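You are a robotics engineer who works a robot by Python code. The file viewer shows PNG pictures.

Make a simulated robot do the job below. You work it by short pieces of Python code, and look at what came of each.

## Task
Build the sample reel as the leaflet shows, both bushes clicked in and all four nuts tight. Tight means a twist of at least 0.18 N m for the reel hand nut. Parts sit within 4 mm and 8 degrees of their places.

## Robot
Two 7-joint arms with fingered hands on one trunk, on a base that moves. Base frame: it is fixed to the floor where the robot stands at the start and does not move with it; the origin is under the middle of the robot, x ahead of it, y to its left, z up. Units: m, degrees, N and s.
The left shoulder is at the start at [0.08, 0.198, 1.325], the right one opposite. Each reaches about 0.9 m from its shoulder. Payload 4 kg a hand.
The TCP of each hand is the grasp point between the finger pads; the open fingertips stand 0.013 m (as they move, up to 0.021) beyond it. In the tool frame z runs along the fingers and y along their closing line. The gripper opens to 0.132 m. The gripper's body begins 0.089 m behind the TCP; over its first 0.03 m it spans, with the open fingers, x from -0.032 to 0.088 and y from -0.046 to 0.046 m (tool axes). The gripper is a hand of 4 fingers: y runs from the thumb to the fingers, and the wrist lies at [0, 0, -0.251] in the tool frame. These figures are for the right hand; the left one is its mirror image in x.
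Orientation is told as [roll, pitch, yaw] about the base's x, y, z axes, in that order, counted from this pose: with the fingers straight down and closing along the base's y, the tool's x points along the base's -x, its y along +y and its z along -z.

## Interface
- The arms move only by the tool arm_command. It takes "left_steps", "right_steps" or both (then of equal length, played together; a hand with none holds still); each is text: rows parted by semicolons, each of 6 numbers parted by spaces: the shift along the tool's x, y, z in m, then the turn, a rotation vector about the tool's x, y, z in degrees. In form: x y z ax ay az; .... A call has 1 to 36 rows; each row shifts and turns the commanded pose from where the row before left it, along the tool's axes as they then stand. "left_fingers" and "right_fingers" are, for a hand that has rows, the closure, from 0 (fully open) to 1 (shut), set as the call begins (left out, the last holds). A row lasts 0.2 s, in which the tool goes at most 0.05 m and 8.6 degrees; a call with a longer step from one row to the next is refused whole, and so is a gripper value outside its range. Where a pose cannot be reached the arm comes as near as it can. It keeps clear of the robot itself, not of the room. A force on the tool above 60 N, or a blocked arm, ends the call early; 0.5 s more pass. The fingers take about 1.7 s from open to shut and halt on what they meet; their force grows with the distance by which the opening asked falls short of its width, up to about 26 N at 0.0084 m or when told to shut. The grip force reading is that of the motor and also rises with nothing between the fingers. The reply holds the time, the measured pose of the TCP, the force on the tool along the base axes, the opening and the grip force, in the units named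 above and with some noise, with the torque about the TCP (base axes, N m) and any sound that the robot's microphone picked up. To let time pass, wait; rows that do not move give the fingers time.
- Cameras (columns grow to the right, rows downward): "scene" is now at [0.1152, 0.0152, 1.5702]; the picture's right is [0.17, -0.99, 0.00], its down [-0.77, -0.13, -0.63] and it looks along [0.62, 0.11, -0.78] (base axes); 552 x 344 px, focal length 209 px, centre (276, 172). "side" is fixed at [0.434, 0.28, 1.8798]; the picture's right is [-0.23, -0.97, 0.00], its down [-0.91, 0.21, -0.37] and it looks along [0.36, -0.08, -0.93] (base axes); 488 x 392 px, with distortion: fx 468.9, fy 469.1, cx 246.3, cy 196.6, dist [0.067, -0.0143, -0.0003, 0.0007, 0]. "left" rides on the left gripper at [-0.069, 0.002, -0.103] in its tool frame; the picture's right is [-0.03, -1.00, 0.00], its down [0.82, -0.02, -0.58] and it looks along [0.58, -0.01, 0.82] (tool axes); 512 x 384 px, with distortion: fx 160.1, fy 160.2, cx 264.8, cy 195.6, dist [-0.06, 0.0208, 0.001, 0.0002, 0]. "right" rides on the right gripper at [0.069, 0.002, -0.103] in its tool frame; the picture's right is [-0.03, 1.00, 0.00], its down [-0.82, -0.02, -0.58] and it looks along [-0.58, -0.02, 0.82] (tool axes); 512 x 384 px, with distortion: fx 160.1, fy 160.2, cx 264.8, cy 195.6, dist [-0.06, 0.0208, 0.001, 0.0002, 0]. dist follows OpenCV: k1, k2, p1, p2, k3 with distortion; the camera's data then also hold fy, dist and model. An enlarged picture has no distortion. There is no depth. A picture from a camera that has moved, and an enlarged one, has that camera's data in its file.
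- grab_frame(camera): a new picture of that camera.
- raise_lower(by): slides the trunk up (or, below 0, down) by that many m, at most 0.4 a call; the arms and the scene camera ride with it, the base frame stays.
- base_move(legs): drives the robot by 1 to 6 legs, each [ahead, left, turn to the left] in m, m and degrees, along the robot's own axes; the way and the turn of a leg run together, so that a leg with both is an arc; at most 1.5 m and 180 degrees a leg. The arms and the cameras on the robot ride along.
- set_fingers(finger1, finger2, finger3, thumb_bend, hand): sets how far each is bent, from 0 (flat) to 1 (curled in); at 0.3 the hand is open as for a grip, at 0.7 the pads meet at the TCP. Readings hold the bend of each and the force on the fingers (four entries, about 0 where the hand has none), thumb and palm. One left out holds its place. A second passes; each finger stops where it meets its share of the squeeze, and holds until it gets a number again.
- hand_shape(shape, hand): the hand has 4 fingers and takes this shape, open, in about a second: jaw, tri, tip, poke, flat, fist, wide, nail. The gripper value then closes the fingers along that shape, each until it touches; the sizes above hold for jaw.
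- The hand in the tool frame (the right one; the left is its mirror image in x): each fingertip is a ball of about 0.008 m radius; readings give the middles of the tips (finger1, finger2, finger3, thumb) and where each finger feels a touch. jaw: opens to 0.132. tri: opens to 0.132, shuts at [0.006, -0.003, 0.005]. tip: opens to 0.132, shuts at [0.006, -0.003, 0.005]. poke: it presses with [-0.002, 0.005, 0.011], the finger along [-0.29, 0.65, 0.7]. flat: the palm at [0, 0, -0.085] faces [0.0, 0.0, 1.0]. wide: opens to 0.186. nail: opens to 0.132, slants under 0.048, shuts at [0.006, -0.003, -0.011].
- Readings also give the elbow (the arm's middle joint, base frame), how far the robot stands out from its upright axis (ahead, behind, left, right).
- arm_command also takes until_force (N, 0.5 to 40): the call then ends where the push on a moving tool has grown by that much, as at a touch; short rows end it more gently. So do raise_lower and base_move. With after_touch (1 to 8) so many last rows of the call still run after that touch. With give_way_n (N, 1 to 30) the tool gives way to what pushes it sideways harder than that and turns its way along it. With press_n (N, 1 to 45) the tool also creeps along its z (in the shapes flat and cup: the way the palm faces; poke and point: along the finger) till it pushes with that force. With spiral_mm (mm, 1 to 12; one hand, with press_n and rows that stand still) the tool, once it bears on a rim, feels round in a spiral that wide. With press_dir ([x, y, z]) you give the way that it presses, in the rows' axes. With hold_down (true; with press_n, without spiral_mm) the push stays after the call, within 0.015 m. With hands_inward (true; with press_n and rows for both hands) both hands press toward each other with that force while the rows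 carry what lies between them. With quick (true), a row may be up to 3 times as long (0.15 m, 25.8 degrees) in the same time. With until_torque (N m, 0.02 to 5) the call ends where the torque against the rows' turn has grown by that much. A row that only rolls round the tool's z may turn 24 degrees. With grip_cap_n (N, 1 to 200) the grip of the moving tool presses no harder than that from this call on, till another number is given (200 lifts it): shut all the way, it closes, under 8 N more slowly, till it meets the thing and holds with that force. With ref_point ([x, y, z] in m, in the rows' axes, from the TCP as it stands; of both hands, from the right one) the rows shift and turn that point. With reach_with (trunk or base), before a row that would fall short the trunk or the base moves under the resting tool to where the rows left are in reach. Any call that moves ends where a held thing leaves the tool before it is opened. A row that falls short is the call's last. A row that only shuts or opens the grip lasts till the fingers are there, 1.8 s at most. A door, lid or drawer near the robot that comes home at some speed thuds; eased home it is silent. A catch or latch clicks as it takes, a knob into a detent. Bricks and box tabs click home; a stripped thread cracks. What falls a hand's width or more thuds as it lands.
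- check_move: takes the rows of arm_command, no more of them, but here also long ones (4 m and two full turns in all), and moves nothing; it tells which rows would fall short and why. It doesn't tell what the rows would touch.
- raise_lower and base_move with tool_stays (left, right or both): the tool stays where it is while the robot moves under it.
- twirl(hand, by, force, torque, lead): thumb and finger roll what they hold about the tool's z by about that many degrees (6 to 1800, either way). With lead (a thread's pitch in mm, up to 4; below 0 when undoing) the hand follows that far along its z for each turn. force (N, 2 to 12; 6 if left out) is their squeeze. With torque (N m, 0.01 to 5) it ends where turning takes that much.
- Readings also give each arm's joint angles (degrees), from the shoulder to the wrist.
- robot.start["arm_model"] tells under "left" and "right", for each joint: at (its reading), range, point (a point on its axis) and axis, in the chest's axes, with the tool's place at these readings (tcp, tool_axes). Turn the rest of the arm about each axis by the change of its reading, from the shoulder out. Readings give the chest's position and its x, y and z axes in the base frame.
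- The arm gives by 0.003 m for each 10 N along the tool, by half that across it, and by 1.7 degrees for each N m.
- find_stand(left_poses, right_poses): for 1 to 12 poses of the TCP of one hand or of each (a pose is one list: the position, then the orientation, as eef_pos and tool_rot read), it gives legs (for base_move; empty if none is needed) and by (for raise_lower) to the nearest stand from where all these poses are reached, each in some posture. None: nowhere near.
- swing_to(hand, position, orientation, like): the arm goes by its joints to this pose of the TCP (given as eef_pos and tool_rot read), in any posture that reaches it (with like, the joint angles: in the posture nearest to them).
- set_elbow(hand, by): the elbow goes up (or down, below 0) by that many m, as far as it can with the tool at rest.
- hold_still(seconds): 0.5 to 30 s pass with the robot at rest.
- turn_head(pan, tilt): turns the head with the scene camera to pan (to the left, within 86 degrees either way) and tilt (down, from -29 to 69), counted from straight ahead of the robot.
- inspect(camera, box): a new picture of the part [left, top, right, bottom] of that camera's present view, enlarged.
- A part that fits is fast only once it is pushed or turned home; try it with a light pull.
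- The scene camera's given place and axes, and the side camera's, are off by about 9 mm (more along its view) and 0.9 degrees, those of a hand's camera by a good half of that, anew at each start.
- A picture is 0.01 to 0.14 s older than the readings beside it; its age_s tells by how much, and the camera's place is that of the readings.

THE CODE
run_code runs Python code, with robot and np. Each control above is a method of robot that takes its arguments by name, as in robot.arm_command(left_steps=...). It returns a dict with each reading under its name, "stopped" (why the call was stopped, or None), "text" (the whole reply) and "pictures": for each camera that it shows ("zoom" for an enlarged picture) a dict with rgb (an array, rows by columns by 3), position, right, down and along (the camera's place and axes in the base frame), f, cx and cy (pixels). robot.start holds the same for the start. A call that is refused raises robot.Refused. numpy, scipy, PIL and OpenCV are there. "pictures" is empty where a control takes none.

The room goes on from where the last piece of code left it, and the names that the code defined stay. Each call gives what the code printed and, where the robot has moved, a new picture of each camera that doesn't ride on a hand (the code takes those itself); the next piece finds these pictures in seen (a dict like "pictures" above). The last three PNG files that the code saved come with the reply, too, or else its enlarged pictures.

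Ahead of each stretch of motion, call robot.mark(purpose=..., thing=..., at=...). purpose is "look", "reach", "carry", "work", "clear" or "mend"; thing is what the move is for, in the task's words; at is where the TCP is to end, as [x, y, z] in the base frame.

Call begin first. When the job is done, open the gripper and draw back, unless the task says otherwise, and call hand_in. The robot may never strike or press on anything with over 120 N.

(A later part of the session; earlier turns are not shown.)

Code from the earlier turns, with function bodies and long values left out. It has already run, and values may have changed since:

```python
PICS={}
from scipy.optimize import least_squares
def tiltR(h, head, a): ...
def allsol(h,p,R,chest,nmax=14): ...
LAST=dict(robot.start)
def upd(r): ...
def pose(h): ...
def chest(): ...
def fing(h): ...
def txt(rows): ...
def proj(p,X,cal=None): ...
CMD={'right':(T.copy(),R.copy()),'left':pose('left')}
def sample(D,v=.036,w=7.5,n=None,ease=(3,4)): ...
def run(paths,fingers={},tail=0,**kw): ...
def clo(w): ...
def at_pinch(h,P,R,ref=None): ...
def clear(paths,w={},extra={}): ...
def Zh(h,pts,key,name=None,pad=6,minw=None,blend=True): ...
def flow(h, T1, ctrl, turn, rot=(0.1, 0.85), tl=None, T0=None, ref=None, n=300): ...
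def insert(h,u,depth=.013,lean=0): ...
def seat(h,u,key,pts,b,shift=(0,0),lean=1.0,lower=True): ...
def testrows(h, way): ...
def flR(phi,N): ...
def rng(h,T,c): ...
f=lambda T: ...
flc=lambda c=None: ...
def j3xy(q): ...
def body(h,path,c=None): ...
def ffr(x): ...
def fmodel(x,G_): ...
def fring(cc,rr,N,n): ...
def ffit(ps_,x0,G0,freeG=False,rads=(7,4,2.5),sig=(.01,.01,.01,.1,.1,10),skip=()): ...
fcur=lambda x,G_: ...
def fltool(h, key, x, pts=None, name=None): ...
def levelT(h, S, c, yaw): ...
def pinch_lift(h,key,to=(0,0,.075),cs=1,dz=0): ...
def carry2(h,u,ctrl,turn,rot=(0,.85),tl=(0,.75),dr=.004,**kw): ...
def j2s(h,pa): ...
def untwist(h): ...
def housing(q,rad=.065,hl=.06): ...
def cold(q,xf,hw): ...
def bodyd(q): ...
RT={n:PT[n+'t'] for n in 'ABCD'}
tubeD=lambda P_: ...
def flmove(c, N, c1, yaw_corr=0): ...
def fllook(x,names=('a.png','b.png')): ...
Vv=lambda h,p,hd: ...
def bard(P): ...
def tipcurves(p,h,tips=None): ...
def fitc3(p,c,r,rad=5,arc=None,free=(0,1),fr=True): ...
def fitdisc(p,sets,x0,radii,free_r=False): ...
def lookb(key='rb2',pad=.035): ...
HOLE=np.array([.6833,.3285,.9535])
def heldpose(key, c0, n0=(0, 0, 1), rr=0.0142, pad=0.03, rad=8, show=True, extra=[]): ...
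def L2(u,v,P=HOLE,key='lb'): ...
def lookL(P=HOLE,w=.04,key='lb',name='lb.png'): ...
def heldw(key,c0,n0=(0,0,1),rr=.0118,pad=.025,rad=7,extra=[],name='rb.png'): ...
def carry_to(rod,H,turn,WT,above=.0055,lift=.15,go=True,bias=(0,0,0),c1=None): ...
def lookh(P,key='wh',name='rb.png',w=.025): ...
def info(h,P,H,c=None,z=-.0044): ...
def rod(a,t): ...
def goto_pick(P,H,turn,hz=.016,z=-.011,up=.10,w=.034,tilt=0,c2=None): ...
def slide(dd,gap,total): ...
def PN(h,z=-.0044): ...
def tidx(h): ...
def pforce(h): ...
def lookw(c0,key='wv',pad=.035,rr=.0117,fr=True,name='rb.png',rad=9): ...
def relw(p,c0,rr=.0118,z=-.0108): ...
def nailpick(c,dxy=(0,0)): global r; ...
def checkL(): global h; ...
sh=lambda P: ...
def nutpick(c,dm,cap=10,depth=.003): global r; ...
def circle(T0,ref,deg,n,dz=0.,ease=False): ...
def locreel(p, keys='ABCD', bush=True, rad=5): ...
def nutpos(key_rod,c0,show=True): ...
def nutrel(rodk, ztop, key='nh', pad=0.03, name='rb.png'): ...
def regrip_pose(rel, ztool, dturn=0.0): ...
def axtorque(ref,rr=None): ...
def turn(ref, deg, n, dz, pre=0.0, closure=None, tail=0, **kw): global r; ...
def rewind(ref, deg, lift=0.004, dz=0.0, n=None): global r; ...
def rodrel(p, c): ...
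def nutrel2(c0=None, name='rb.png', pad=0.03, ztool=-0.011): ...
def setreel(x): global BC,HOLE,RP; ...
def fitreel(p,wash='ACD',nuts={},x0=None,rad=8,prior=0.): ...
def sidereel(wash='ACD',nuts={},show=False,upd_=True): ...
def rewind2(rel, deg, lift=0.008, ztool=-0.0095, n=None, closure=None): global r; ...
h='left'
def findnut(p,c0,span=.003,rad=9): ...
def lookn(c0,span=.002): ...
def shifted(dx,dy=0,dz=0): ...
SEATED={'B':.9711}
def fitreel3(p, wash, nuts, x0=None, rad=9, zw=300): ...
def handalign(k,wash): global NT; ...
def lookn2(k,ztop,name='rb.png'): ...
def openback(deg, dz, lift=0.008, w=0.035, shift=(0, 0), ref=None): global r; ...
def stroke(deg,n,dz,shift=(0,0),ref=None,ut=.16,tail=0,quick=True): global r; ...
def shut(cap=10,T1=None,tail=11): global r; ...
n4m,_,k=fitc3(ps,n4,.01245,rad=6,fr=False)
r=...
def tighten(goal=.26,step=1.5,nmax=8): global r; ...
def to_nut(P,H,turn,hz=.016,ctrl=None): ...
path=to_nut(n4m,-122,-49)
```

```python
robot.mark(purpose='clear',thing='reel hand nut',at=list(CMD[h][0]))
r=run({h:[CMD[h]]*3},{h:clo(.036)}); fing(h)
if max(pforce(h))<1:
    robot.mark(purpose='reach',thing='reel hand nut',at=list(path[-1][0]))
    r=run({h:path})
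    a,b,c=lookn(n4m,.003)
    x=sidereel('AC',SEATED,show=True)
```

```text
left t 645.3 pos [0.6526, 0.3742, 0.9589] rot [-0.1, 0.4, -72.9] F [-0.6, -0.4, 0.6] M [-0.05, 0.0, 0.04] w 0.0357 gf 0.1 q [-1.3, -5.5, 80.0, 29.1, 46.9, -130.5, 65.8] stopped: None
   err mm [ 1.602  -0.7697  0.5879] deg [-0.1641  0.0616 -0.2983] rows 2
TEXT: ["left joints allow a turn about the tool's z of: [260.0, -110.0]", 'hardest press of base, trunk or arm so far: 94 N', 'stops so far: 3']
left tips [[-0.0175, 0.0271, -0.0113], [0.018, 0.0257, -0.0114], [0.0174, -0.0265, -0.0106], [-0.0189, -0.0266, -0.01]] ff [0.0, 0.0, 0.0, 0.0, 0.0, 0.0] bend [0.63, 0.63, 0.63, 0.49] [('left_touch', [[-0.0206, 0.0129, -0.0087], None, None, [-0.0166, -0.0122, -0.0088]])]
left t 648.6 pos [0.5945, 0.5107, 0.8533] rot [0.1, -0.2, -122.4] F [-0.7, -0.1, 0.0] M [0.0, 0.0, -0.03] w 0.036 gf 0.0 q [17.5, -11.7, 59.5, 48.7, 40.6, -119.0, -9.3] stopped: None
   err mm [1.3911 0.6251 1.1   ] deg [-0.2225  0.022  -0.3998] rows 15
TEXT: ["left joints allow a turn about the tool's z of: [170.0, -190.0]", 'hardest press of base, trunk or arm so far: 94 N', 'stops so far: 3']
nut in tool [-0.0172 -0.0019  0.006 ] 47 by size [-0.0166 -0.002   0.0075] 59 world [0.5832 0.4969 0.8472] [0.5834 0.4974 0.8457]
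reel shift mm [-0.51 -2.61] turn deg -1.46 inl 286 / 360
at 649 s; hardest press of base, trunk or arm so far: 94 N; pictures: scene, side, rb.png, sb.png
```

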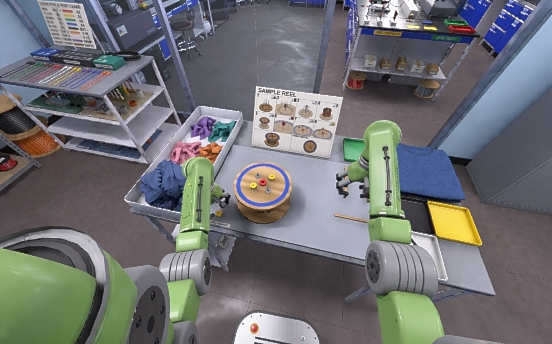

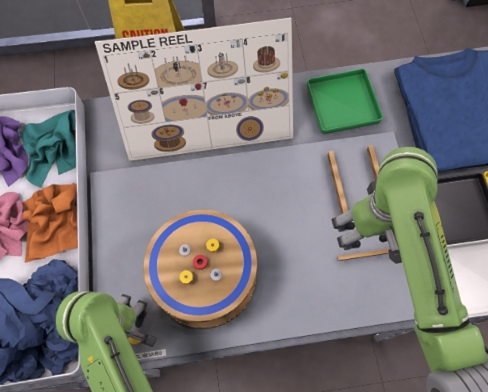

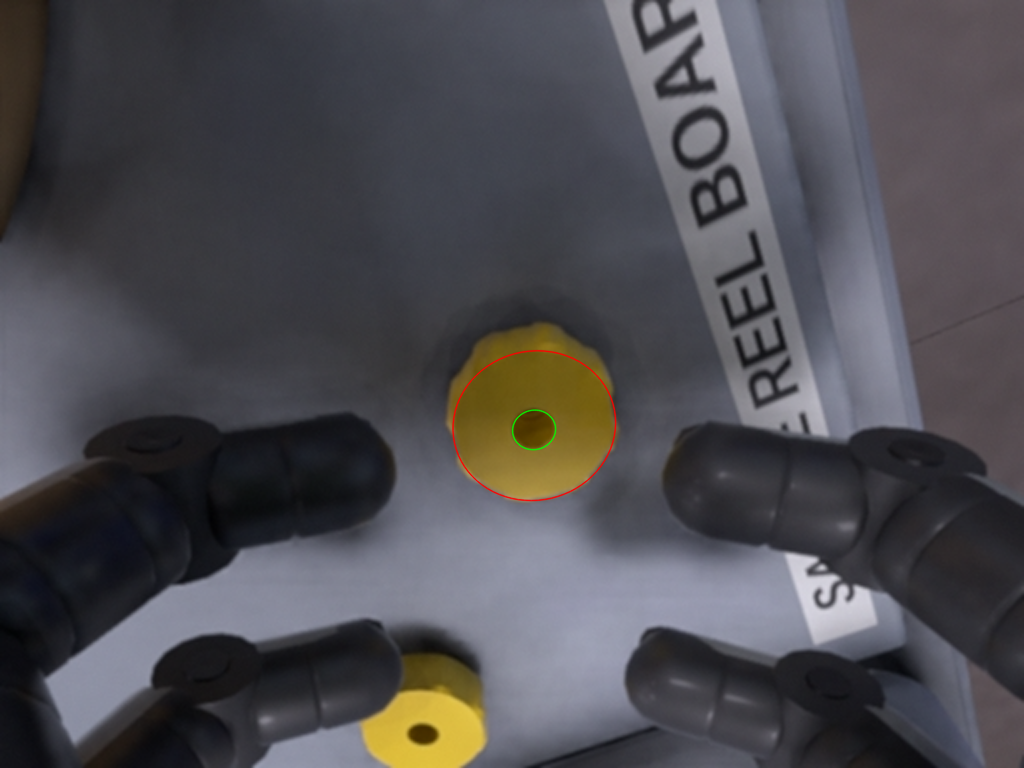

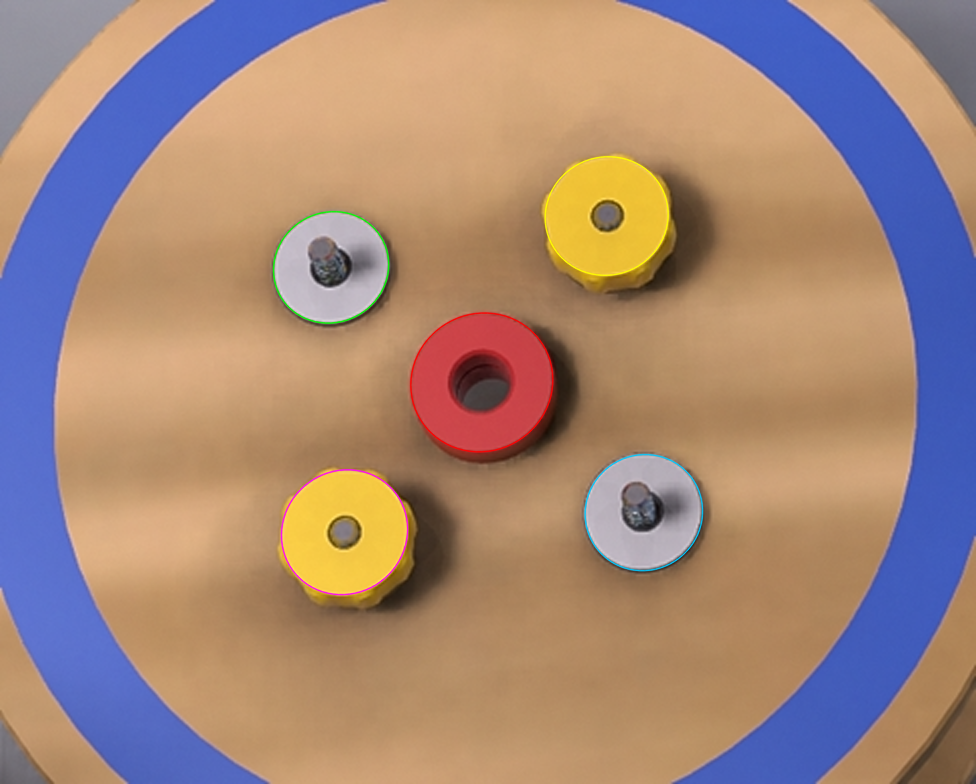

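```python
rel=(a+b)/2; T1=regrip_pose(rel,-.0142); p0_=CMD[h][0]; d=T1[0]-p0_
robot.mark(purpose='reach',thing='reel hand nut',at=list(T1[0]))
r=run({h:[CMD[h]]+[(p0_+d*[1,1,t],T1[1]) for t in (.3,.7,1)]})
a,b,c=lookn(c)
```

```text
left t 649.6 pos [0.5913, 0.5118, 0.8326] rot [0.1, -0.2, -122.4] F [-1.0, 0.1, 0.2] M [0.02, 0.05, 0.01] w 0.036 gf 0.1 q [17.8, -10.9, 56.6, 46.9, 37.4, -113.3, -12.8] stopped: None
   err mm [-0.7443 -0.269   1.3417] deg [-0.2225  0.022  -0.3998] rows 3
TEXT: ["left joints allow a turn about the tool's z of: [160.0, -190.0]", 'hardest press of base, trunk or arm so far: 94 N', 'stops so far: 3']
nut in tool [-0.0179  0.0012 -0.0153] 39 by size [-0.0165  0.001  -0.0133] 48 world [0.5836 0.4961 0.8472] [0.5842 0.4975 0.8453]
at 650 s; hardest press of base, trunk or arm so far: 94 N; pictures: scene, side, rb.png
```

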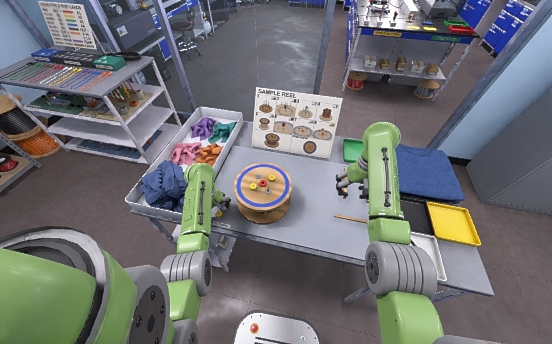

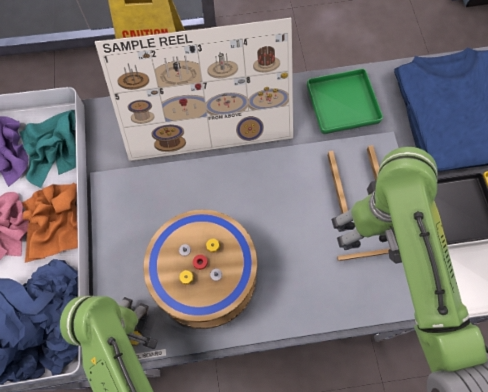

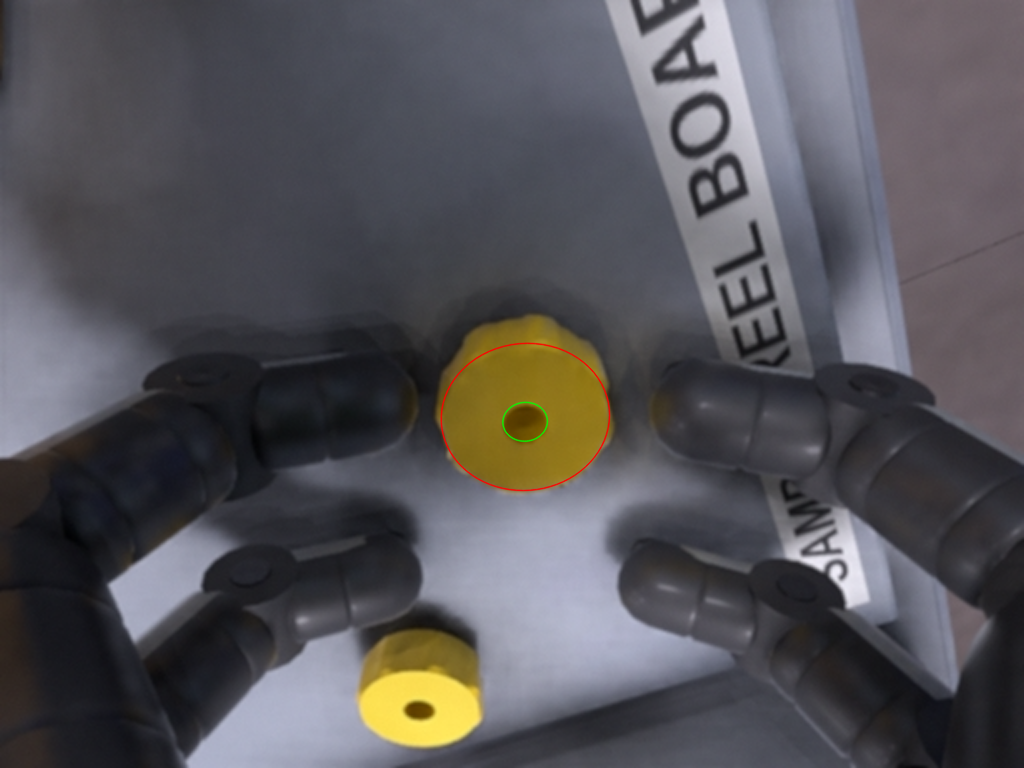

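```python
p0_,R_=CMD[h]
shut(10,(p0_+R_@[.0006,.0005,0],R_),tail=10)
a,b,c=lookn(c); NT=(a+b)/2
def to_rod(k,H,turn,above=.026):
    top=RT[k]+[0,0,above]; T1=at_pinch(h,top,tiltR(h,H,0),NT); cur=CMD[h][0]+CMD[h][1]@NT; u=top-cur; u[2]=0
    D=flow(h,T1,[cur+[0,0,.10],cur-u*.08+[0,0,.21],top-u*.45+[0,0,.025],top+[0,0,.035]],turn,rot=(.16,.95),ref=NT)
    path=sample(D,v=.036,w=8,ease=(4,4))
    print(len(path),testrows(h,path)); body(h,path); clear({h:[(T_[0]+T_[1]@[0,0,-.012],T_[1]) for T_ in path[2:]]},{h:.02})
    print(np.round([np.r_[T_[0]+T_[1]@NT,np.linalg.norm((T_[0]+T_[1]@NT-HOLE)[:2])] for T_ in path],3)); return path
path=to_rod('C',10,132)
```

```text
left t 652.6 pos [0.5934, 0.5124, 0.8317] rot [0.1, -0.2, -122.4] F [-0.6, -0.2, 0.8] M [-0.04, 0.0, -0.02] w 0.0082 gf 9.8 q [17.7, -10.7, 56.5, 46.8, 37.4, -113.2, -12.7] stopped: None
   err mm [0.6137 0.0871 0.4417] deg [-0.2225  0.022  -0.3998] rows 11
TEXT: ["left joints allow a turn about the tool's z of: [160.0, -190.0]", 'hardest press of base, trunk or arm so far: 94 N', 'stops so far: 3']
left tips [[-0.0176, 0.0191, -0.0111], [0.0182, 0.0059, -0.0111], [0.018, -0.005, -0.0105], [-0.0191, -0.0169, -0.0109]] ff [9.6, 0.0, 0.1, 0.0, 9.6, 0.0] bend [0.7, 0.75, 0.76, 0.54] [('left_touch', [[-0.0192, 0.0134, -0.0113], None, None, [-0.0177, -0.0124, -0.0094]])]
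nut in tool [-0.0178 -0.0001 -0.0153] 37 by size [-0.017  -0.0001 -0.0136] 53 world [0.5839 0.4969 0.8472] [0.5842 0.4976 0.8455]
24 every row is in reach
left upper arm margin mm: likely [72. 72. 72. 68. 64. 61. 60. 55. 48. 50. 49. 48. 48. 49. 52. 51. 58. 60. 58. 61. 64. 72. 71. 71.] worst [58. 58. 58. 56. 52. 48. 47. 47. 48. 50. 49. 48. 48. 49. 52. 51. 54. 56. 58. 61. 64. 67. 67. 67.]
left wrist range [  40. -148.   -9.] [  60. -118.  157.] end [ -11.   -8.   92.   17.   46. -128.  157.]
clear mm {('l', 'board'): (15, 0, 0), ('l', 'rods'): (13, 21, 14), ('l', 'base'): (48, 0, 15), ('l', 'bin'): (29, 0, 10), ('l', 'top'): (25, 2, 17), ('l', 'staves'): (31, 21, 0)} rows 21
[[0.583 0.498 0.846 0.198]
 [0.583 0.498 0.85  0.198]
 [0.583 0.498 0.864 0.199]
 [0.583 0.498 0.886 0.199]
 [0.584 0.497 0.917 0.198]
 [0.586 0.492 0.951 0.192]
 [0.588 0.484 0.972 0.184]
 [0.591 0.475 0.987 0.175]
 [0.595 0.465 0.997 0.165]
 [0.598 0.455 1.005 0.154]
 [0.602 0.443 1.012 0.142]
 [0.606 0.431 1.016 0.13 ]
 [0.61  0.419 1.02  0.118]
 [0.615 0.406 1.022 0.105]
 [0.619 0.393 1.024 0.092]
 [0.624 0.38  1.024 0.08 ]
 [0.629 0.366 1.024 0.067]
 [0.634 0.352 1.023 0.056]
 [0.638 0.338 1.022 0.046]
 [0.643 0.324 1.019 0.04 ]
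 [0.647 0.313 1.014 0.038]
 [0.65  0.305 1.009 0.039]
 [0.651 0.3   1.002 0.041]
 [0.652 0.3   0.998 0.041]]
at 653 s; hardest press of base, trunk or arm so far: 94 N; pictures: scene, side, rb.png
```

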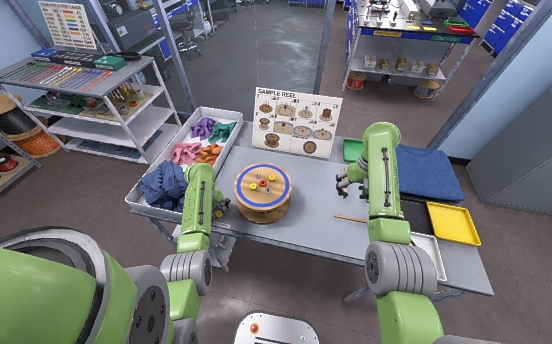

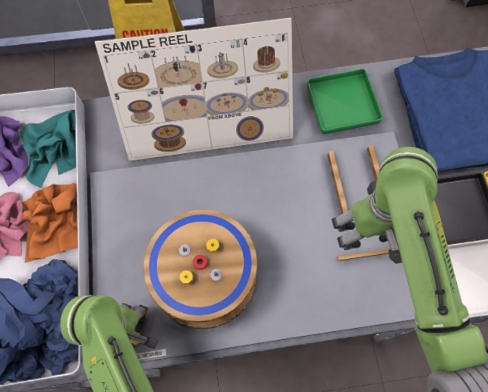

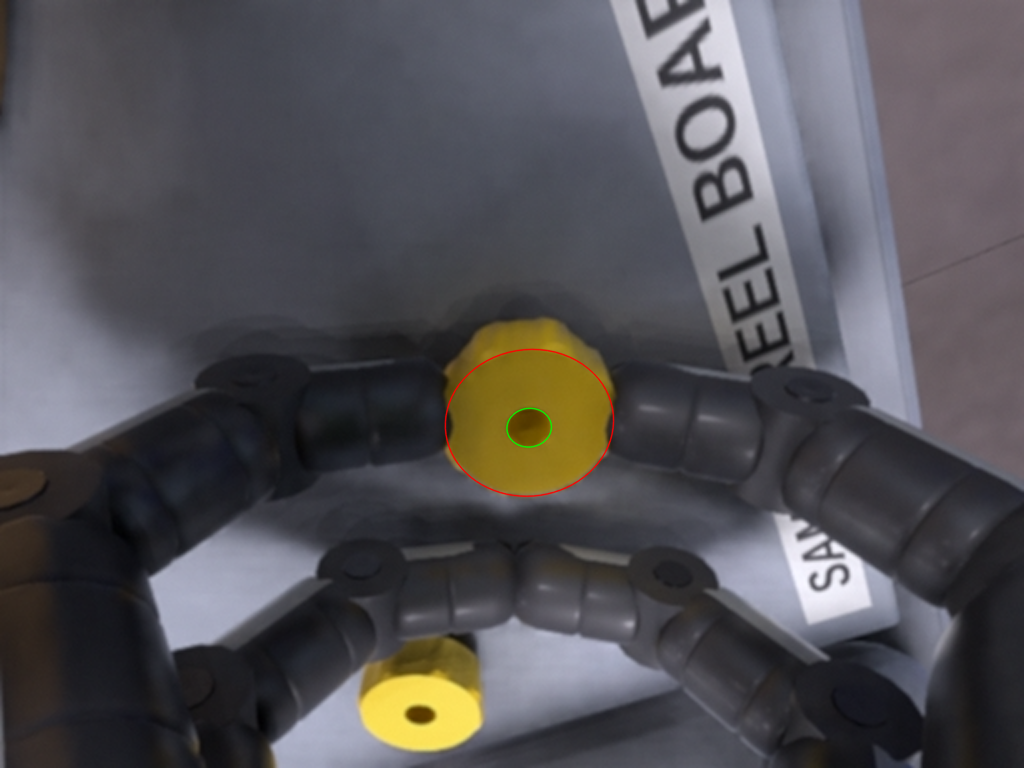

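```python
p=PICS['wv'] if 'wv' in PICS else None
print(type(p), p.keys() if p else None)
def bp(p,uv,xplane):
    T=p['T']; f=lambda yz:(proj(p,(T[0]+T[1]@np.r_[xplane,yz])[None])[0]-uv)
    s=least_squares(f,[0,-.02]); return s.x
sc=p['rgb'].shape[1]/1024
for uv,xp in [((253,377),-.027),((805,391),-.027),((15,487),-.027),((362,565),.009),((670,573),.009),((190,688),.009),((855,705),.009)]:
    print(uv,np.round(bp(p,np.array(uv)*sc,xp)*1e3,1))
```

```text
<class 'dict'> dict_keys(['position', 'right', 'down', 'along', 'f', 'cx', 'cy', 'age_s', 'rgb', 'cam', 'T', '_g', '_R0'])
(253, 377) [ 37.8 -20.1]
(805, 391) [-37.1 -19.1]
(15, 487) [ 54.4 -46.7]
(362, 565) [ 26.3 -16.8]
(670, 573) [-26.  -16.6]
(190, 688) [ 45.9 -42.9]
(855, 705) [-46.  -42.8]
at 653 s; hardest press of base, trunk or arm so far: 94 N; pictures: none, as the robot has not moved
```

```python
NT=np.array([-.0175,0.,-.0143])
path=to_rod('C',14,136,above=.024)
robot.mark(purpose='carry',thing='reel hand nut',at=list(path[-1][0]))
if testrows(h,path).startswith('every row'):
    r=run({h:path}); fing(h)
    e,x=handalign('C','AC')
```

```text
25 every row is in reach
left upper arm margin mm: likely [72. 72. 68. 64. 58. 59. 51. 51. 48. 50. 49. 49. 48. 49. 48. 52. 55. 53. 55. 62. 61. 64. 67. 71. 71.] worst [58. 58. 58. 56. 52. 48. 47. 47. 48. 50. 49. 49. 48. 49. 48. 52. 55. 53. 55. 62. 61. 64. 67. 71. 71.]
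left wrist range [  40. -148.   -9.] [  60. -118.  161.] end [ -11.   -6.   92.   14.   44. -125.  159.]
clear mm {('l', 'board'): (15, 0, 0), ('l', 'rods'): (12, 22, 14), ('l', 'base'): (48, 0, 15), ('l', 'bin'): (29, 0, 10), ('l', 'top'): (25, 2, 17), ('l', 'staves'): (30, 22, 0)} rows 22
[[0.584 0.497 0.846 0.198]
 [0.584 0.497 0.85  0.198]
 [0.583 0.498 0.863 0.198]
 [0.583 0.498 0.885 0.199]
 [0.584 0.497 0.915 0.198]
 [0.585 0.492 0.948 0.193]
 [0.588 0.485 0.969 0.185]
 [0.591 0.477 0.984 0.177]
 [0.594 0.468 0.994 0.167]
 [0.597 0.458 1.002 0.157]
 [0.601 0.447 1.009 0.147]
 [0.605 0.436 1.014 0.135]
 [0.608 0.425 1.017 0.124]
 [0.613 0.413 1.02  0.112]
 [0.617 0.401 1.022 0.1  ]
 [0.621 0.388 1.023 0.088]
 [0.626 0.375 1.023 0.076]
 [0.63  0.362 1.022 0.064]
 [0.635 0.349 1.021 0.054]
 [0.639 0.336 1.019 0.045]
 [0.644 0.323 1.016 0.039]
 [0.647 0.312 1.012 0.038]
 [0.65  0.304 1.007 0.039]
 [0.651 0.3   1.    0.041]
 [0.652 0.3   0.996 0.041]]
left t 658.0 pos [0.6349, 0.2946, 0.9832] rot [-0.6, 0.1, 13.4] F [-0.4, 0.3, -0.7] M [0.0, 0.02, -0.02] w 0.0083 gf 10.3 q [-11.1, -9.1, 86.3, 27.0, 48.1, -130.8, 162.4] stopped: None
   err mm [ 0.321 -0.718  1.5  ] deg [-0.6066 -0.0449 -0.5995] rows 24
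TEXT: ["left joints allow a turn about the tool's z of: [360.0, -10.0]", 'hardest press of base, trunk or arm so far: 94 N', 'stops so far: 3']
left tips [[-0.0176, 0.0191, -0.0111], [0.0182, 0.0059, -0.0111], [0.018, -0.005, -0.0105], [-0.0181, -0.0173, -0.0107]] ff [9.7, 0.1, 0.0, 0.1, 9.7, 0.1] bend [0.69, 0.75, 0.76, 0.54] [('left_touch', [[-0.0193, 0.0124, -0.0107], None, None, [-0.0182, -0.0123, -0.0116]])]
reel shift [0.21 0.33 0.42] 200 | nut in tool [-0.018   0.0005 -0.0158] 44 | nut-rod (fit) [ 0.08  0.09 25.81] (NT) [-0.32 -0.54 24.35]
at 658 s; hardest press of base, trunk or arm so far: 94 N; pictures: scene, side, rb.png
```

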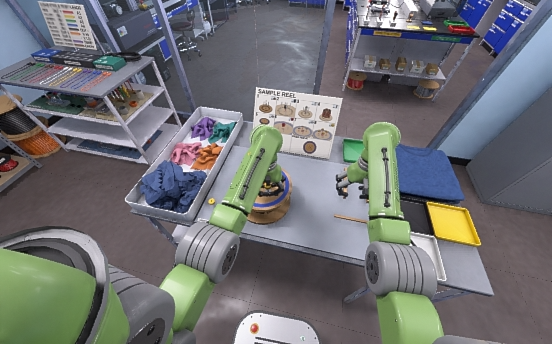

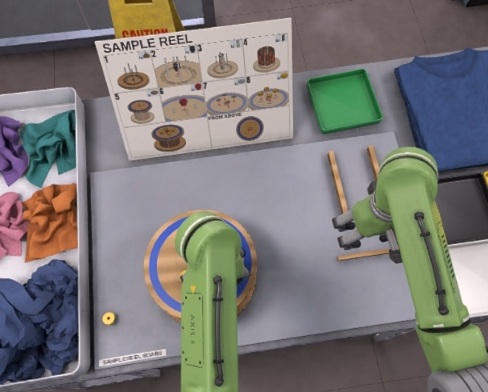

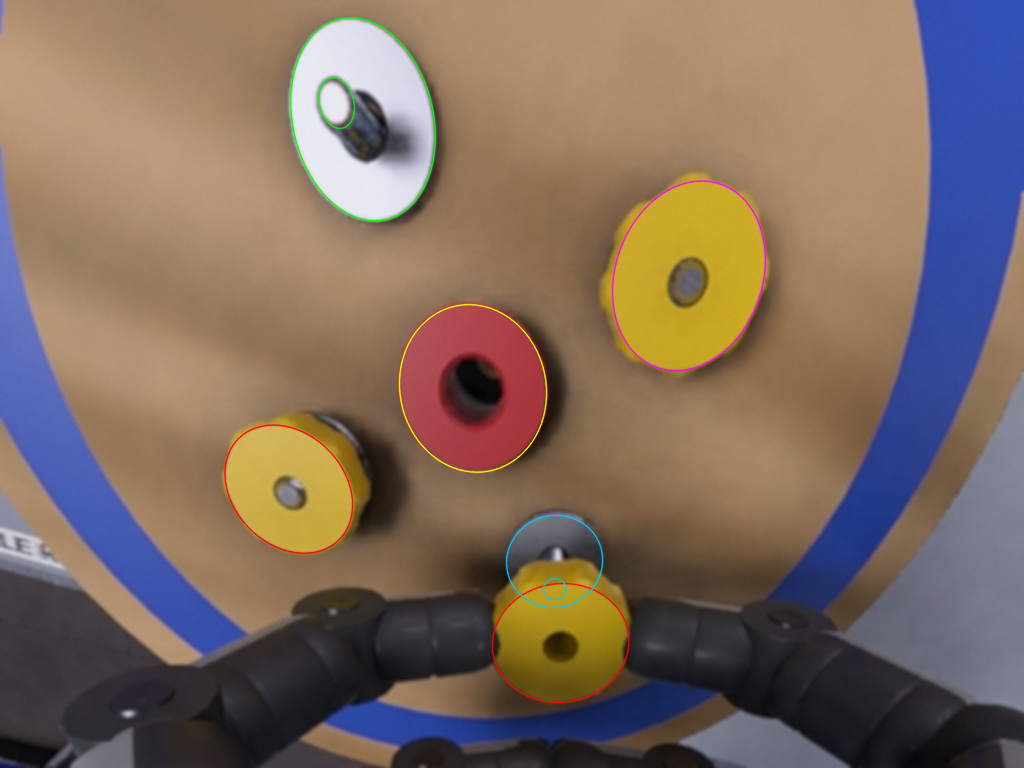

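```python
p0_,R_=CMD[h]; z0=pose(h)[0][2]
robot.mark(purpose='carry',thing='reel hand nut',at=list(pose(h)[0]+[0,0,-.0225]))
zs=np.cumsum([.003,.003,.002,.002,.002,.003,.003,.002,.002,.0015,.001])
r=run({h:[CMD[h]]+[(p0_+[0,.0002,-z],R_) for z in zs]},until_force=3); fing(h)
print('went down',z0-pose(h)[0][2])
e,x=handalign('C','A')
```

```text
left t 660.4 pos [0.6341, 0.2947, 0.9601] rot [-0.1, 0.0, 13.3] F [-1.1, 0.2, 1.2] M [-0.03, -0.01, 0.03] w 0.008 gf 10.2 q [-11.2, -9.0, 82.8, 28.0, 45.2, -127.0, 160.0] stopped: None
   err mm [-0.479 -0.818  2.9  ] deg [-0.0972 -0.0236 -0.7   ] rows 11
TEXT: ["left joints allow a turn about the tool's z of: [360.0, -20.0]", 'hardest press of base, trunk or arm so far: 94 N', 'stops so far: 3']
left tips [[-0.0183, 0.0177, -0.0106], [0.0182, 0.0059, -0.0111], [0.018, -0.005, -0.0105], [-0.0181, -0.0173, -0.0107]] ff [10.2, 0.0, 0.1, 0.1, 9.4, 0.0] bend [0.7, 0.75, 0.76, 0.54] [('left_touch', [[-0.0182, 0.0134, -0.0107], None, None, [-0.0163, -0.0124, -0.011]])]
went down 0.02310000000000001
reel shift [-0.72 -0.58 -0.22] 189 | nut in tool [-0.0173 -0.0001 -0.0148] 48 | nut-rod (fit) [ 0.22 -0.2   2.1 ] (NT) [ 0.41 -0.02  1.61]
at 660 s; hardest press of base, trunk or arm so far: 94 N; pictures: scene, side, rb.png
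```

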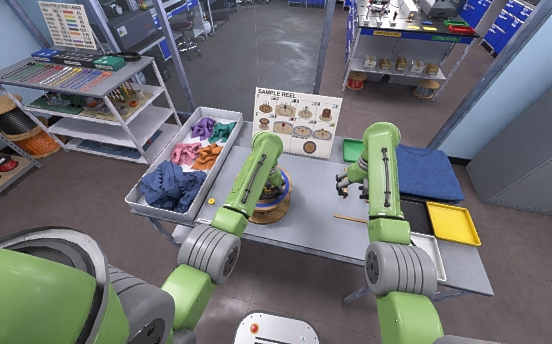

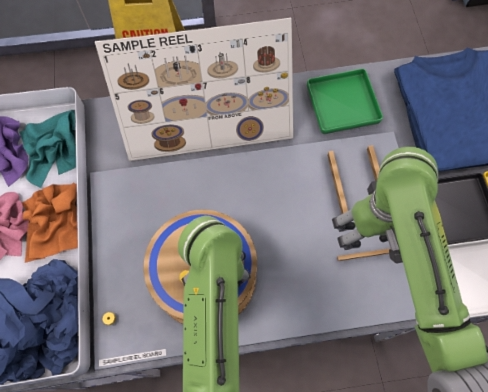

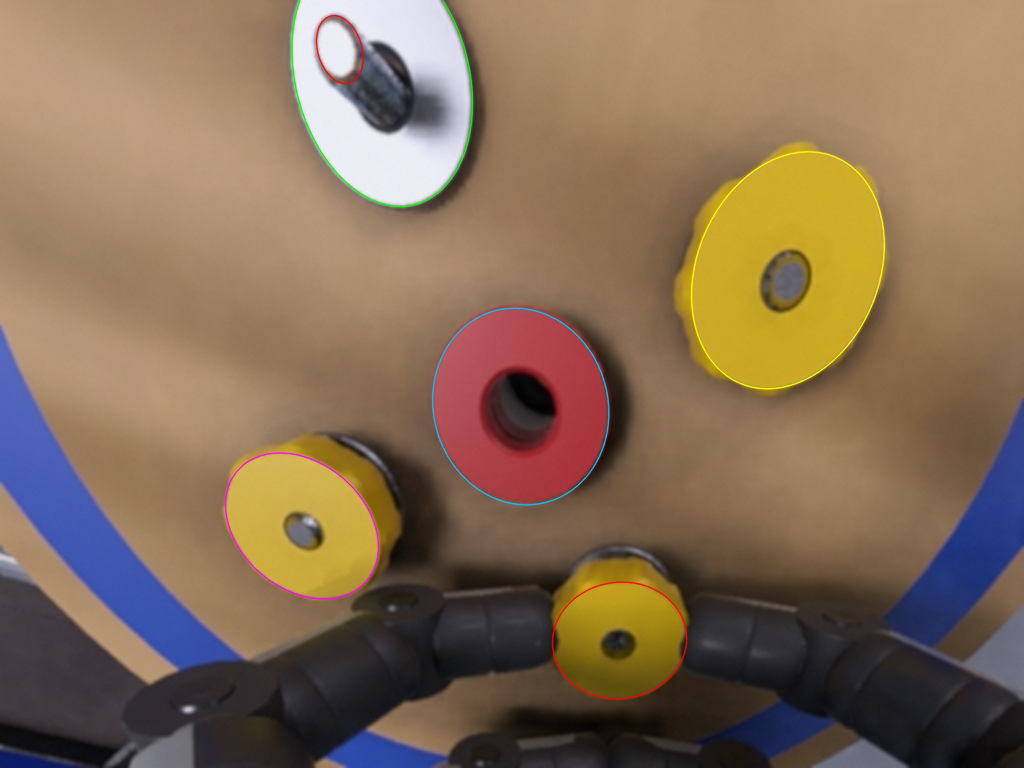

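```python
PP=lambda:PN(h,-.011)
def lean(R,a):
    # a>0 lifts the idle pair by turning about the closing line
    idle=np.array([-PN(h)[0],0,0]); R1=R@rod([0,1,0],np.radians(a))
    if a!=0 and ((R1@idle)[2]-(R@idle)[2])*a<0: R1=R@rod([0,1,0],np.radians(-a))
    return R1
def leanof(R): return np.degrees(np.arcsin((R@np.array([-np.sign(PN(h)[0]),0,0]))[2]))
def strokepath(deg,n,dz,shift=(0,0),prof=None):
    T0=CMD[h]; ref=PP(); P0=T0[0]+T0[1]@ref; ww=np.ones(n); a0=leanof(T0[1])
    if n>5: ww[0]=.6; ww[-1]=.6
    t=np.r_[0,np.cumsum(ww)]/ww.sum(); path=[]
    for u in t:
        a=0 if prof is None else np.interp(u*deg,prof[0],[a0]+list(prof[1][1:]))-a0
        R_=rod([0,0,1],np.radians(-deg*u))@lean(T0[1],a); P=P0+np.r_[np.array(shift)*min(1,u*deg/100),-dz*u]; path.append((P-R_@ref,R_))
    return path
def jr(path,step=3):
    for T_ in path[::step]+[path[-1]]:
        so=np.array([s for s in allsol(h,*T_,chest(),nmax=30) if s[5]<0])
        print('  lean %.1f'%leanof(T_[1]),'--' if not len(so) else f"j6[{so[:,5].min():.0f},{so[:,5].max():.0f}] j7[{so[:,6].min():.0f},{so[:,6].max():.0f}] body[{min(bodyd(s) for s in so)*1e3:.0f}]")
def coarse(path): return testrows(h,path)
path=strokepath(315,30,.00085,prof=([0,50,315],[0,9,9]))
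print(coarse(path)); jr(path)
```

```text
every row is in reach
  lean 0.0 j6[-166,-116] j7[-178,178] body[67]
  lean 5.0 j6[-169,-121] j7[128,165] body[85]
  lean 9.0 j6[-176,-125] j7[99,139] body[97]
  lean 9.0 j6[-168,-119] j7[63,98] body[87]
  lean 9.0 j6[-176,-112] j7[28,72] body[79]
  lean 9.0 j6[-155,-108] j7[-7,21] body[66]
  lean 9.0 j6[-152,-106] j7[-42,-13] body[63]
  lean 9.0 j6[-153,-106] j7[-75,-43] body[64]
  lean 9.0 j6[-156,-108] j7[-107,-71] body[73]
  lean 9.0 j6[-168,-113] j7[-138,-92] body[82]
  lean 9.0 j6[-167,-119] j7[-162,-121] body[91]
  lean 9.0 j6[-167,-119] j7[-162,-121] body[91]
at 660 s; hardest press of base, trunk or arm so far: 94 N; pictures: scene, side
```

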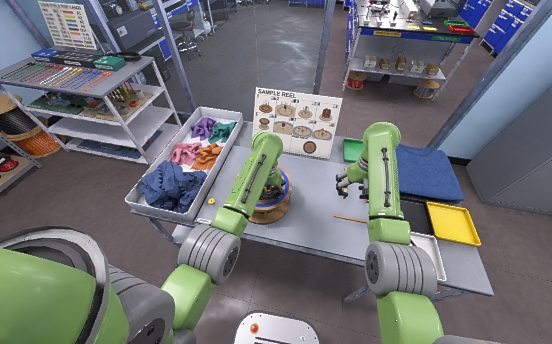

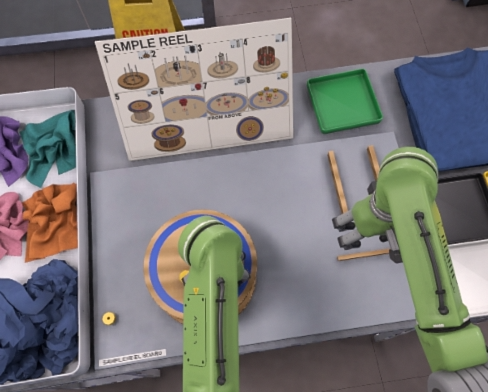

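```python
def gostroke(path,ut=.14,quick=True,tail=0):
    global r
    h0=LAST[h+'_tool_rot'][2]; kw=dict(quick=True) if quick else {}
    robot.mark(purpose='work',thing='reel hand nut',at=list(path[-1][0]))
    r=run({h:path},tail=tail,until_torque=ut,**kw); T=pose(h)
    print('   turned',round((h0-LAST[h+'_tool_rot'][2])%360,1),'pinch at',T[0]+T[1]@PP(),'lean',round(leanof(T[1]),1),'axis torque',round(axtorque(PP()),3)); fing(h)
def lookn3(ztop,name='rb.png'):
    T=pose(h); P=T[0]+T[1]@PP(); c0=np.r_[P[:2],ztop]
    p=Zh(h,np.array([c0+[a_*.035,b_*.035,dz] for a_ in(1,-1) for b_ in (1,-1) for dz in (0,-.01)]),'wv'); a,b,c=findnut(p,c0,.002); T=p['T']
    d=T[1]@((a+b)/2-PP()); print('nut top - pinch mm',np.round(d*1e3,2)); return d
gostroke(path)
d=lookn3(.9734)
```

```text
left t 667.7 pos [0.6518, 0.28, 0.9615] rot [-0.3, 9.1, 87.0] F [0.0, -1.3, 0.1] M [0.01, -0.13, -0.1] w 0.0079 gf 10.2 q [-7.9, 5.1, 47.1, 61.6, 68.8, -146.7, -111.8] stopped: stopped in row 29 (left hand): the torque grew by the amount asked; the commanded pose is now the measured one
   err mm [ 9.7985 -3.1585  2.1988] deg [-0.1841 -0.2566 28.0471] rows 30
TEXT: ["left joints allow a turn about the tool's z of: [70.0, -310.0]", 'hardest press of base, trunk or arm so far: 94 N', 'stops so far: 3', 'stopped in row 29 (left hand): the torque grew by the amount asked; the commanded pose is now the measured one']
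   turned 286.3 pinch at [0.6528 0.2995 0.9695] lean 9.1 axis torque -0.099
left tips [[-0.0183, 0.0177, -0.0106], [0.0182, 0.0059, -0.0111], [0.0174, -0.0051, -0.0109], [-0.0194, -0.017, -0.0107]] ff [9.0, 0.1, 0.1, 0.0, 17.1, 0.1] bend [0.7, 0.75, 0.76, 0.54] [('left_touch', [[-0.0195, 0.0132, -0.0108], None, None, [-0.0196, -0.0117, -0.0108]])]
nut in tool [-0.017  -0.0001 -0.0145] 49 by size [-0.0172 -0.     -0.015 ] 50 world [0.6527 0.2994 0.9734] [0.6526 0.2997 0.9738]
nut top - pinch mm [ 0.03 -0.3   3.82]
at 668 s; hardest press of base, trunk or arm so far: 94 N; pictures: scene, side, rb.png
```

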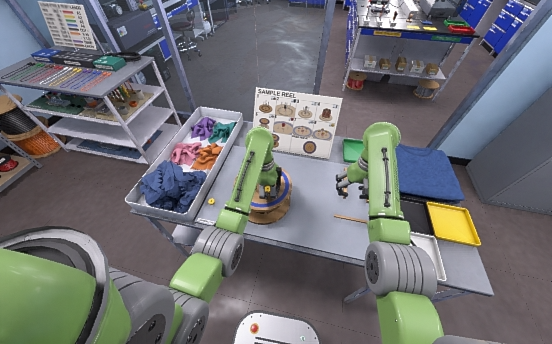

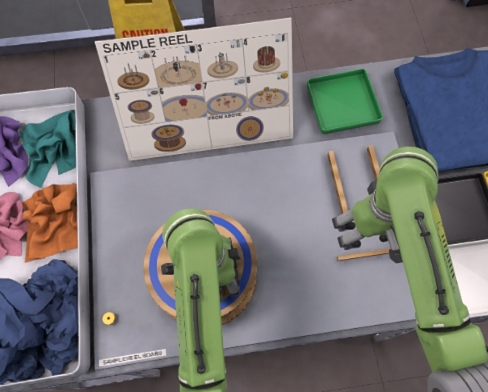

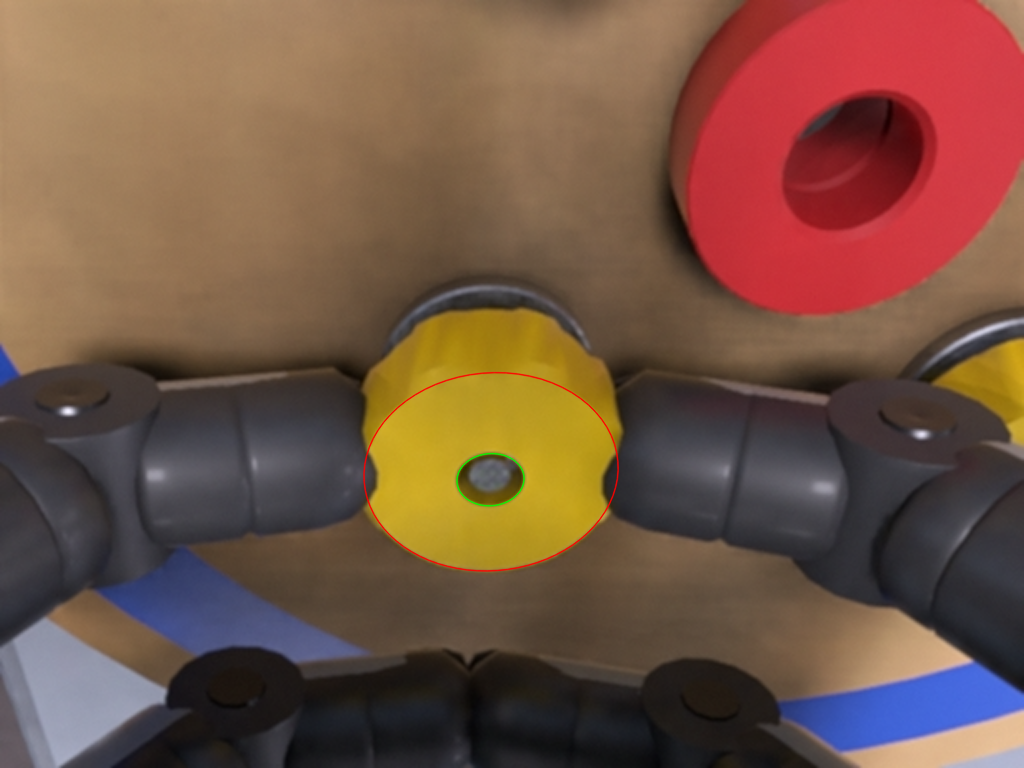

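```python
p0_,R_=CMD[h]
robot.mark(purpose='work',thing='reel hand nut',at=list(p0_+[0,0,.004]))
r=run({h:[CMD[h]]*3+[(p0_+[0,0,z],R_) for z in (.002,.0045)]},{h:1.0},grip_cap_n=1); fing(h)
def backpath(deg,dz,lift=.007,shift=(0,0),lean_to=None,wait=2):
    T0=CMD[h]; ref=PP(); P0=T0[0]+T0[1]@ref; lift=max(lift,dz); a0=leanof(T0[1]); da=0 if lean_to is None else lean_to-a0
    n=int(np.ceil(abs(deg)/24.+1.2)); ww=np.ones(n); ww[0]=.2; ww[1]=.8; ww[-1]=.5; ww/=ww.sum(); ang=np.r_[0,np.cumsum(ww)]*deg
    z=np.r_[0,lift*.7,[lift]*(n-3),lift*.6+dz*.4,dz]; path=[T0]*wait
    for i in range(n+1):
        R_=rod([0,0,1],np.radians(ang[i]))@lean(T0[1],da*i/n); P=P0+np.r_[np.array(shift)*min(1,i/3),z[i]]; path.append((P-R_@ref,R_))
    return path
def goback(path,w=.034):
    global r
    robot.mark(purpose='work',thing='reel hand nut',at=list(path[-1][0]))
    r=run({h:path},{h:clo(w)},quick=True,grip_cap_n=10); T=pose(h); print('   pinch at',T[0]+T[1]@PP(),'lean',round(leanof(T[1]),1))
path=backpath(286,-.0015,lift=.005,lean_to=7,wait=1); t=testrows(h,path); print(t)
if t.startswith('every') and max(pforce(h))<4:
    goback(path); d=lookn3(.9734)
    x=sidereel('A',SEATED,upd_=False)
```

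```text
left t 669.0 pos [0.6518, 0.2807, 0.9662] rot [-0.1, 9.1, 87.3] F [0.8, -0.5, -2.0] M [-0.03, -0.01, -0.02] w 0.0089 gf 1.2 q [-7.7, 4.9, 48.2, 61.0, 69.8, -147.7, -110.9] stopped: None
   err mm [0.  0.7 0.2] deg [0.0098 0.1972 0.2684] rows 4
TEXT: ["left joints allow a turn about the tool's z of: [70.0, -310.0]", 'hardest press of base, trunk or arm so far: 94 N', 'stops so far: 3']
left tips [[-0.0181, 0.0201, -0.0098], [0.0179, 0.0062, -0.0111], [0.0185, -0.0058, -0.0097], [-0.0182, -0.0175, -0.0107]] ff [1.5, 0.0, 0.0, 0.0, 2.7, 0.0] bend [0.68, 0.75, 0.75, 0.53] [('left_touch', [[-0.019, 0.0135, -0.0101], None, None, [-0.0172, -0.0114, -0.0095]])]
every row is in reach
left t 673.4 pos [0.6333, 0.2961, 0.9642] rot [0.0, 7.5, 13.3] F [0.2, -0.1, 0.0] M [-0.03, 0.01, -0.01] w 0.0347 gf 0.0 q [-9.6, 0.7, 82.9, 13.8, 50.7, -131.1, 161.4] stopped: None
   err mm [-0.7633  0.9905  0.4096] deg [0.1745 0.5542 0.2513] rows 15
TEXT: ["left joints allow a turn about the tool's z of: [360.0, -10.0]", 'hardest press of base, trunk or arm so far: 94 N', 'stops so far: 3']
   pinch at [0.6521 0.3005 0.9728] lean 7.5
nut in tool [-0.0157 -0.0006 -0.0111] 49 by size [-0.016  -0.0005 -0.0116] 47 world [0.6505 0.2988 0.9734] [0.6508 0.299  0.9738]
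nut top - pinch mm [-1.91 -1.    0.65]
reel shift mm [-1.14 -2.14] turn deg -2.5 inl 32 / 288
at 673 s; hardest press of base, trunk or arm so far: 94 N; pictures: scene, side, rb.png
```

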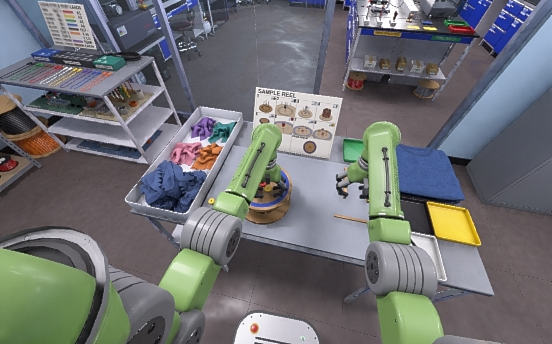

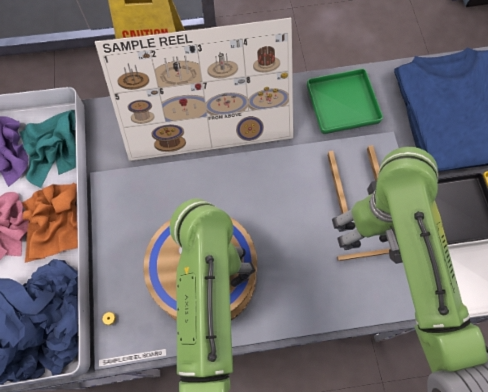

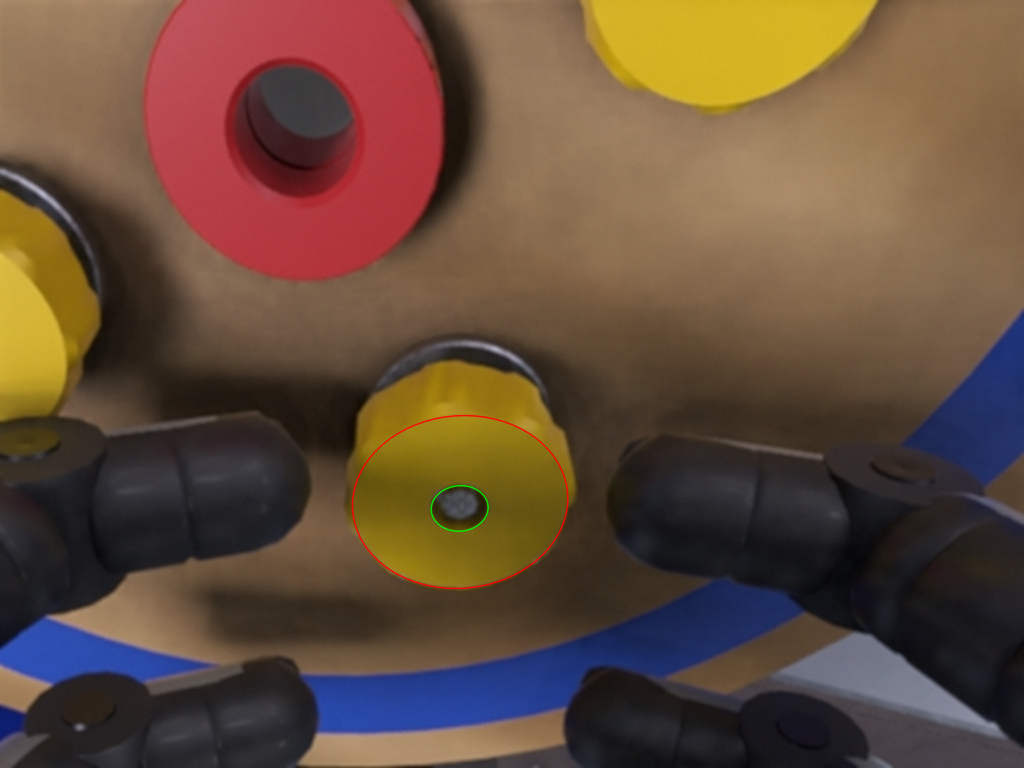

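```python
p0_,R_=CMD[h]
shut(11,(p0_+[d[0]*.8,d[1]*.8,.0002],R_),tail=9)
d=lookn3(.9734,name='rb0.png')
path=strokepath(320,30,.0006,shift=(.0008,.0003)); t=testrows(h,path); print(t)
if min(pforce(h))>3 and t.startswith('every'):
    gostroke(path); d=lookn3(.9726)
```

```text
left t 675.7 pos [0.6339, 0.2953, 0.9646] rot [0.0, 7.3, 12.9] F [-0.1, -0.6, 0.0] M [-0.03, -0.02, -0.03] w 0.0097 gf 10.5 q [-9.7, 0.2, 83.4, 13.9, 50.8, -131.3, 161.2] stopped: None
   err mm [1.3617 0.9917 0.6096] deg [ 0.2213  0.3587 -0.1482] rows 10
TEXT: ["left joints allow a turn about the tool's z of: [360.0, -10.0]", 'hardest press of base, trunk or arm so far: 94 N', 'stops so far: 3']
left tips [[-0.0179, 0.0188, -0.0111], [0.0185, 0.0062, -0.0106], [0.0179, -0.0063, -0.0109], [-0.0187, -0.0181, -0.0113]] ff [10.3, 0.1, 0.1, 0.0, 10.7, 0.1] bend [0.69, 0.76, 0.76, 0.53] [('left_touch', [[-0.0171, 0.0136, -0.0089], None, None, [-0.02, -0.012, -0.0096]])]
nut in tool [-0.0176  0.0004 -0.0113] 42 by size [-0.0174  0.0003 -0.0109] 46 world [0.6512 0.2993 0.9734] [0.651  0.2992 0.973 ]
nut top - pinch mm [-0.57  0.2   0.18]
every row is in reach
left t 682.3 pos [0.6409, 0.2838, 0.9629] rot [-0.1, 7.0, 52.9] F [-0.4, -0.6, 2.1] M [0.02, -0.02, 0.0] w 0.0096 gf 10.8 q [-9.0, 6.4, 48.4, 57.4, 72.1, -154.0, -139.8] stopped: None
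   err mm [ 0.3713  0.1874 -0.4904] deg [ 0.1187  0.1572 -0.1353] rows 30
TEXT: ["left joints allow a turn about the tool's z of: [40.0, -340.0]", 'hardest press of base, trunk or arm so far: 94 N', 'stops so far: 3']
   turned 320.0 pinch at [0.6525 0.2991 0.9716] lean 7.0 axis torque 0.001
left tips [[-0.0179, 0.0188, -0.0111], [0.0185, 0.0062, -0.0106], [0.0179, -0.0063, -0.0109], [-0.0189, -0.0166, -0.0112]] ff [11.6, 0.0, 0.0, 0.0, 11.1, 0.0] bend [0.7, 0.76, 0.76, 0.53] [('left_touch', [[-0.0169, 0.0133, -0.0081], None, None, [-0.0195, -0.0123, -0.0108]])]
nut in tool [-0.0169  0.0003 -0.0116] 48 by size [-0.0175  0.0002 -0.0127] 52 world [0.6517 0.2985 0.9726] [0.6521 0.2991 0.9735]
nut top - pinch mm [-0.6  -0.38  1.23]
at 682 s; hardest press of base, trunk or arm so far: 94 N; pictures: scene, side, rb.png
```

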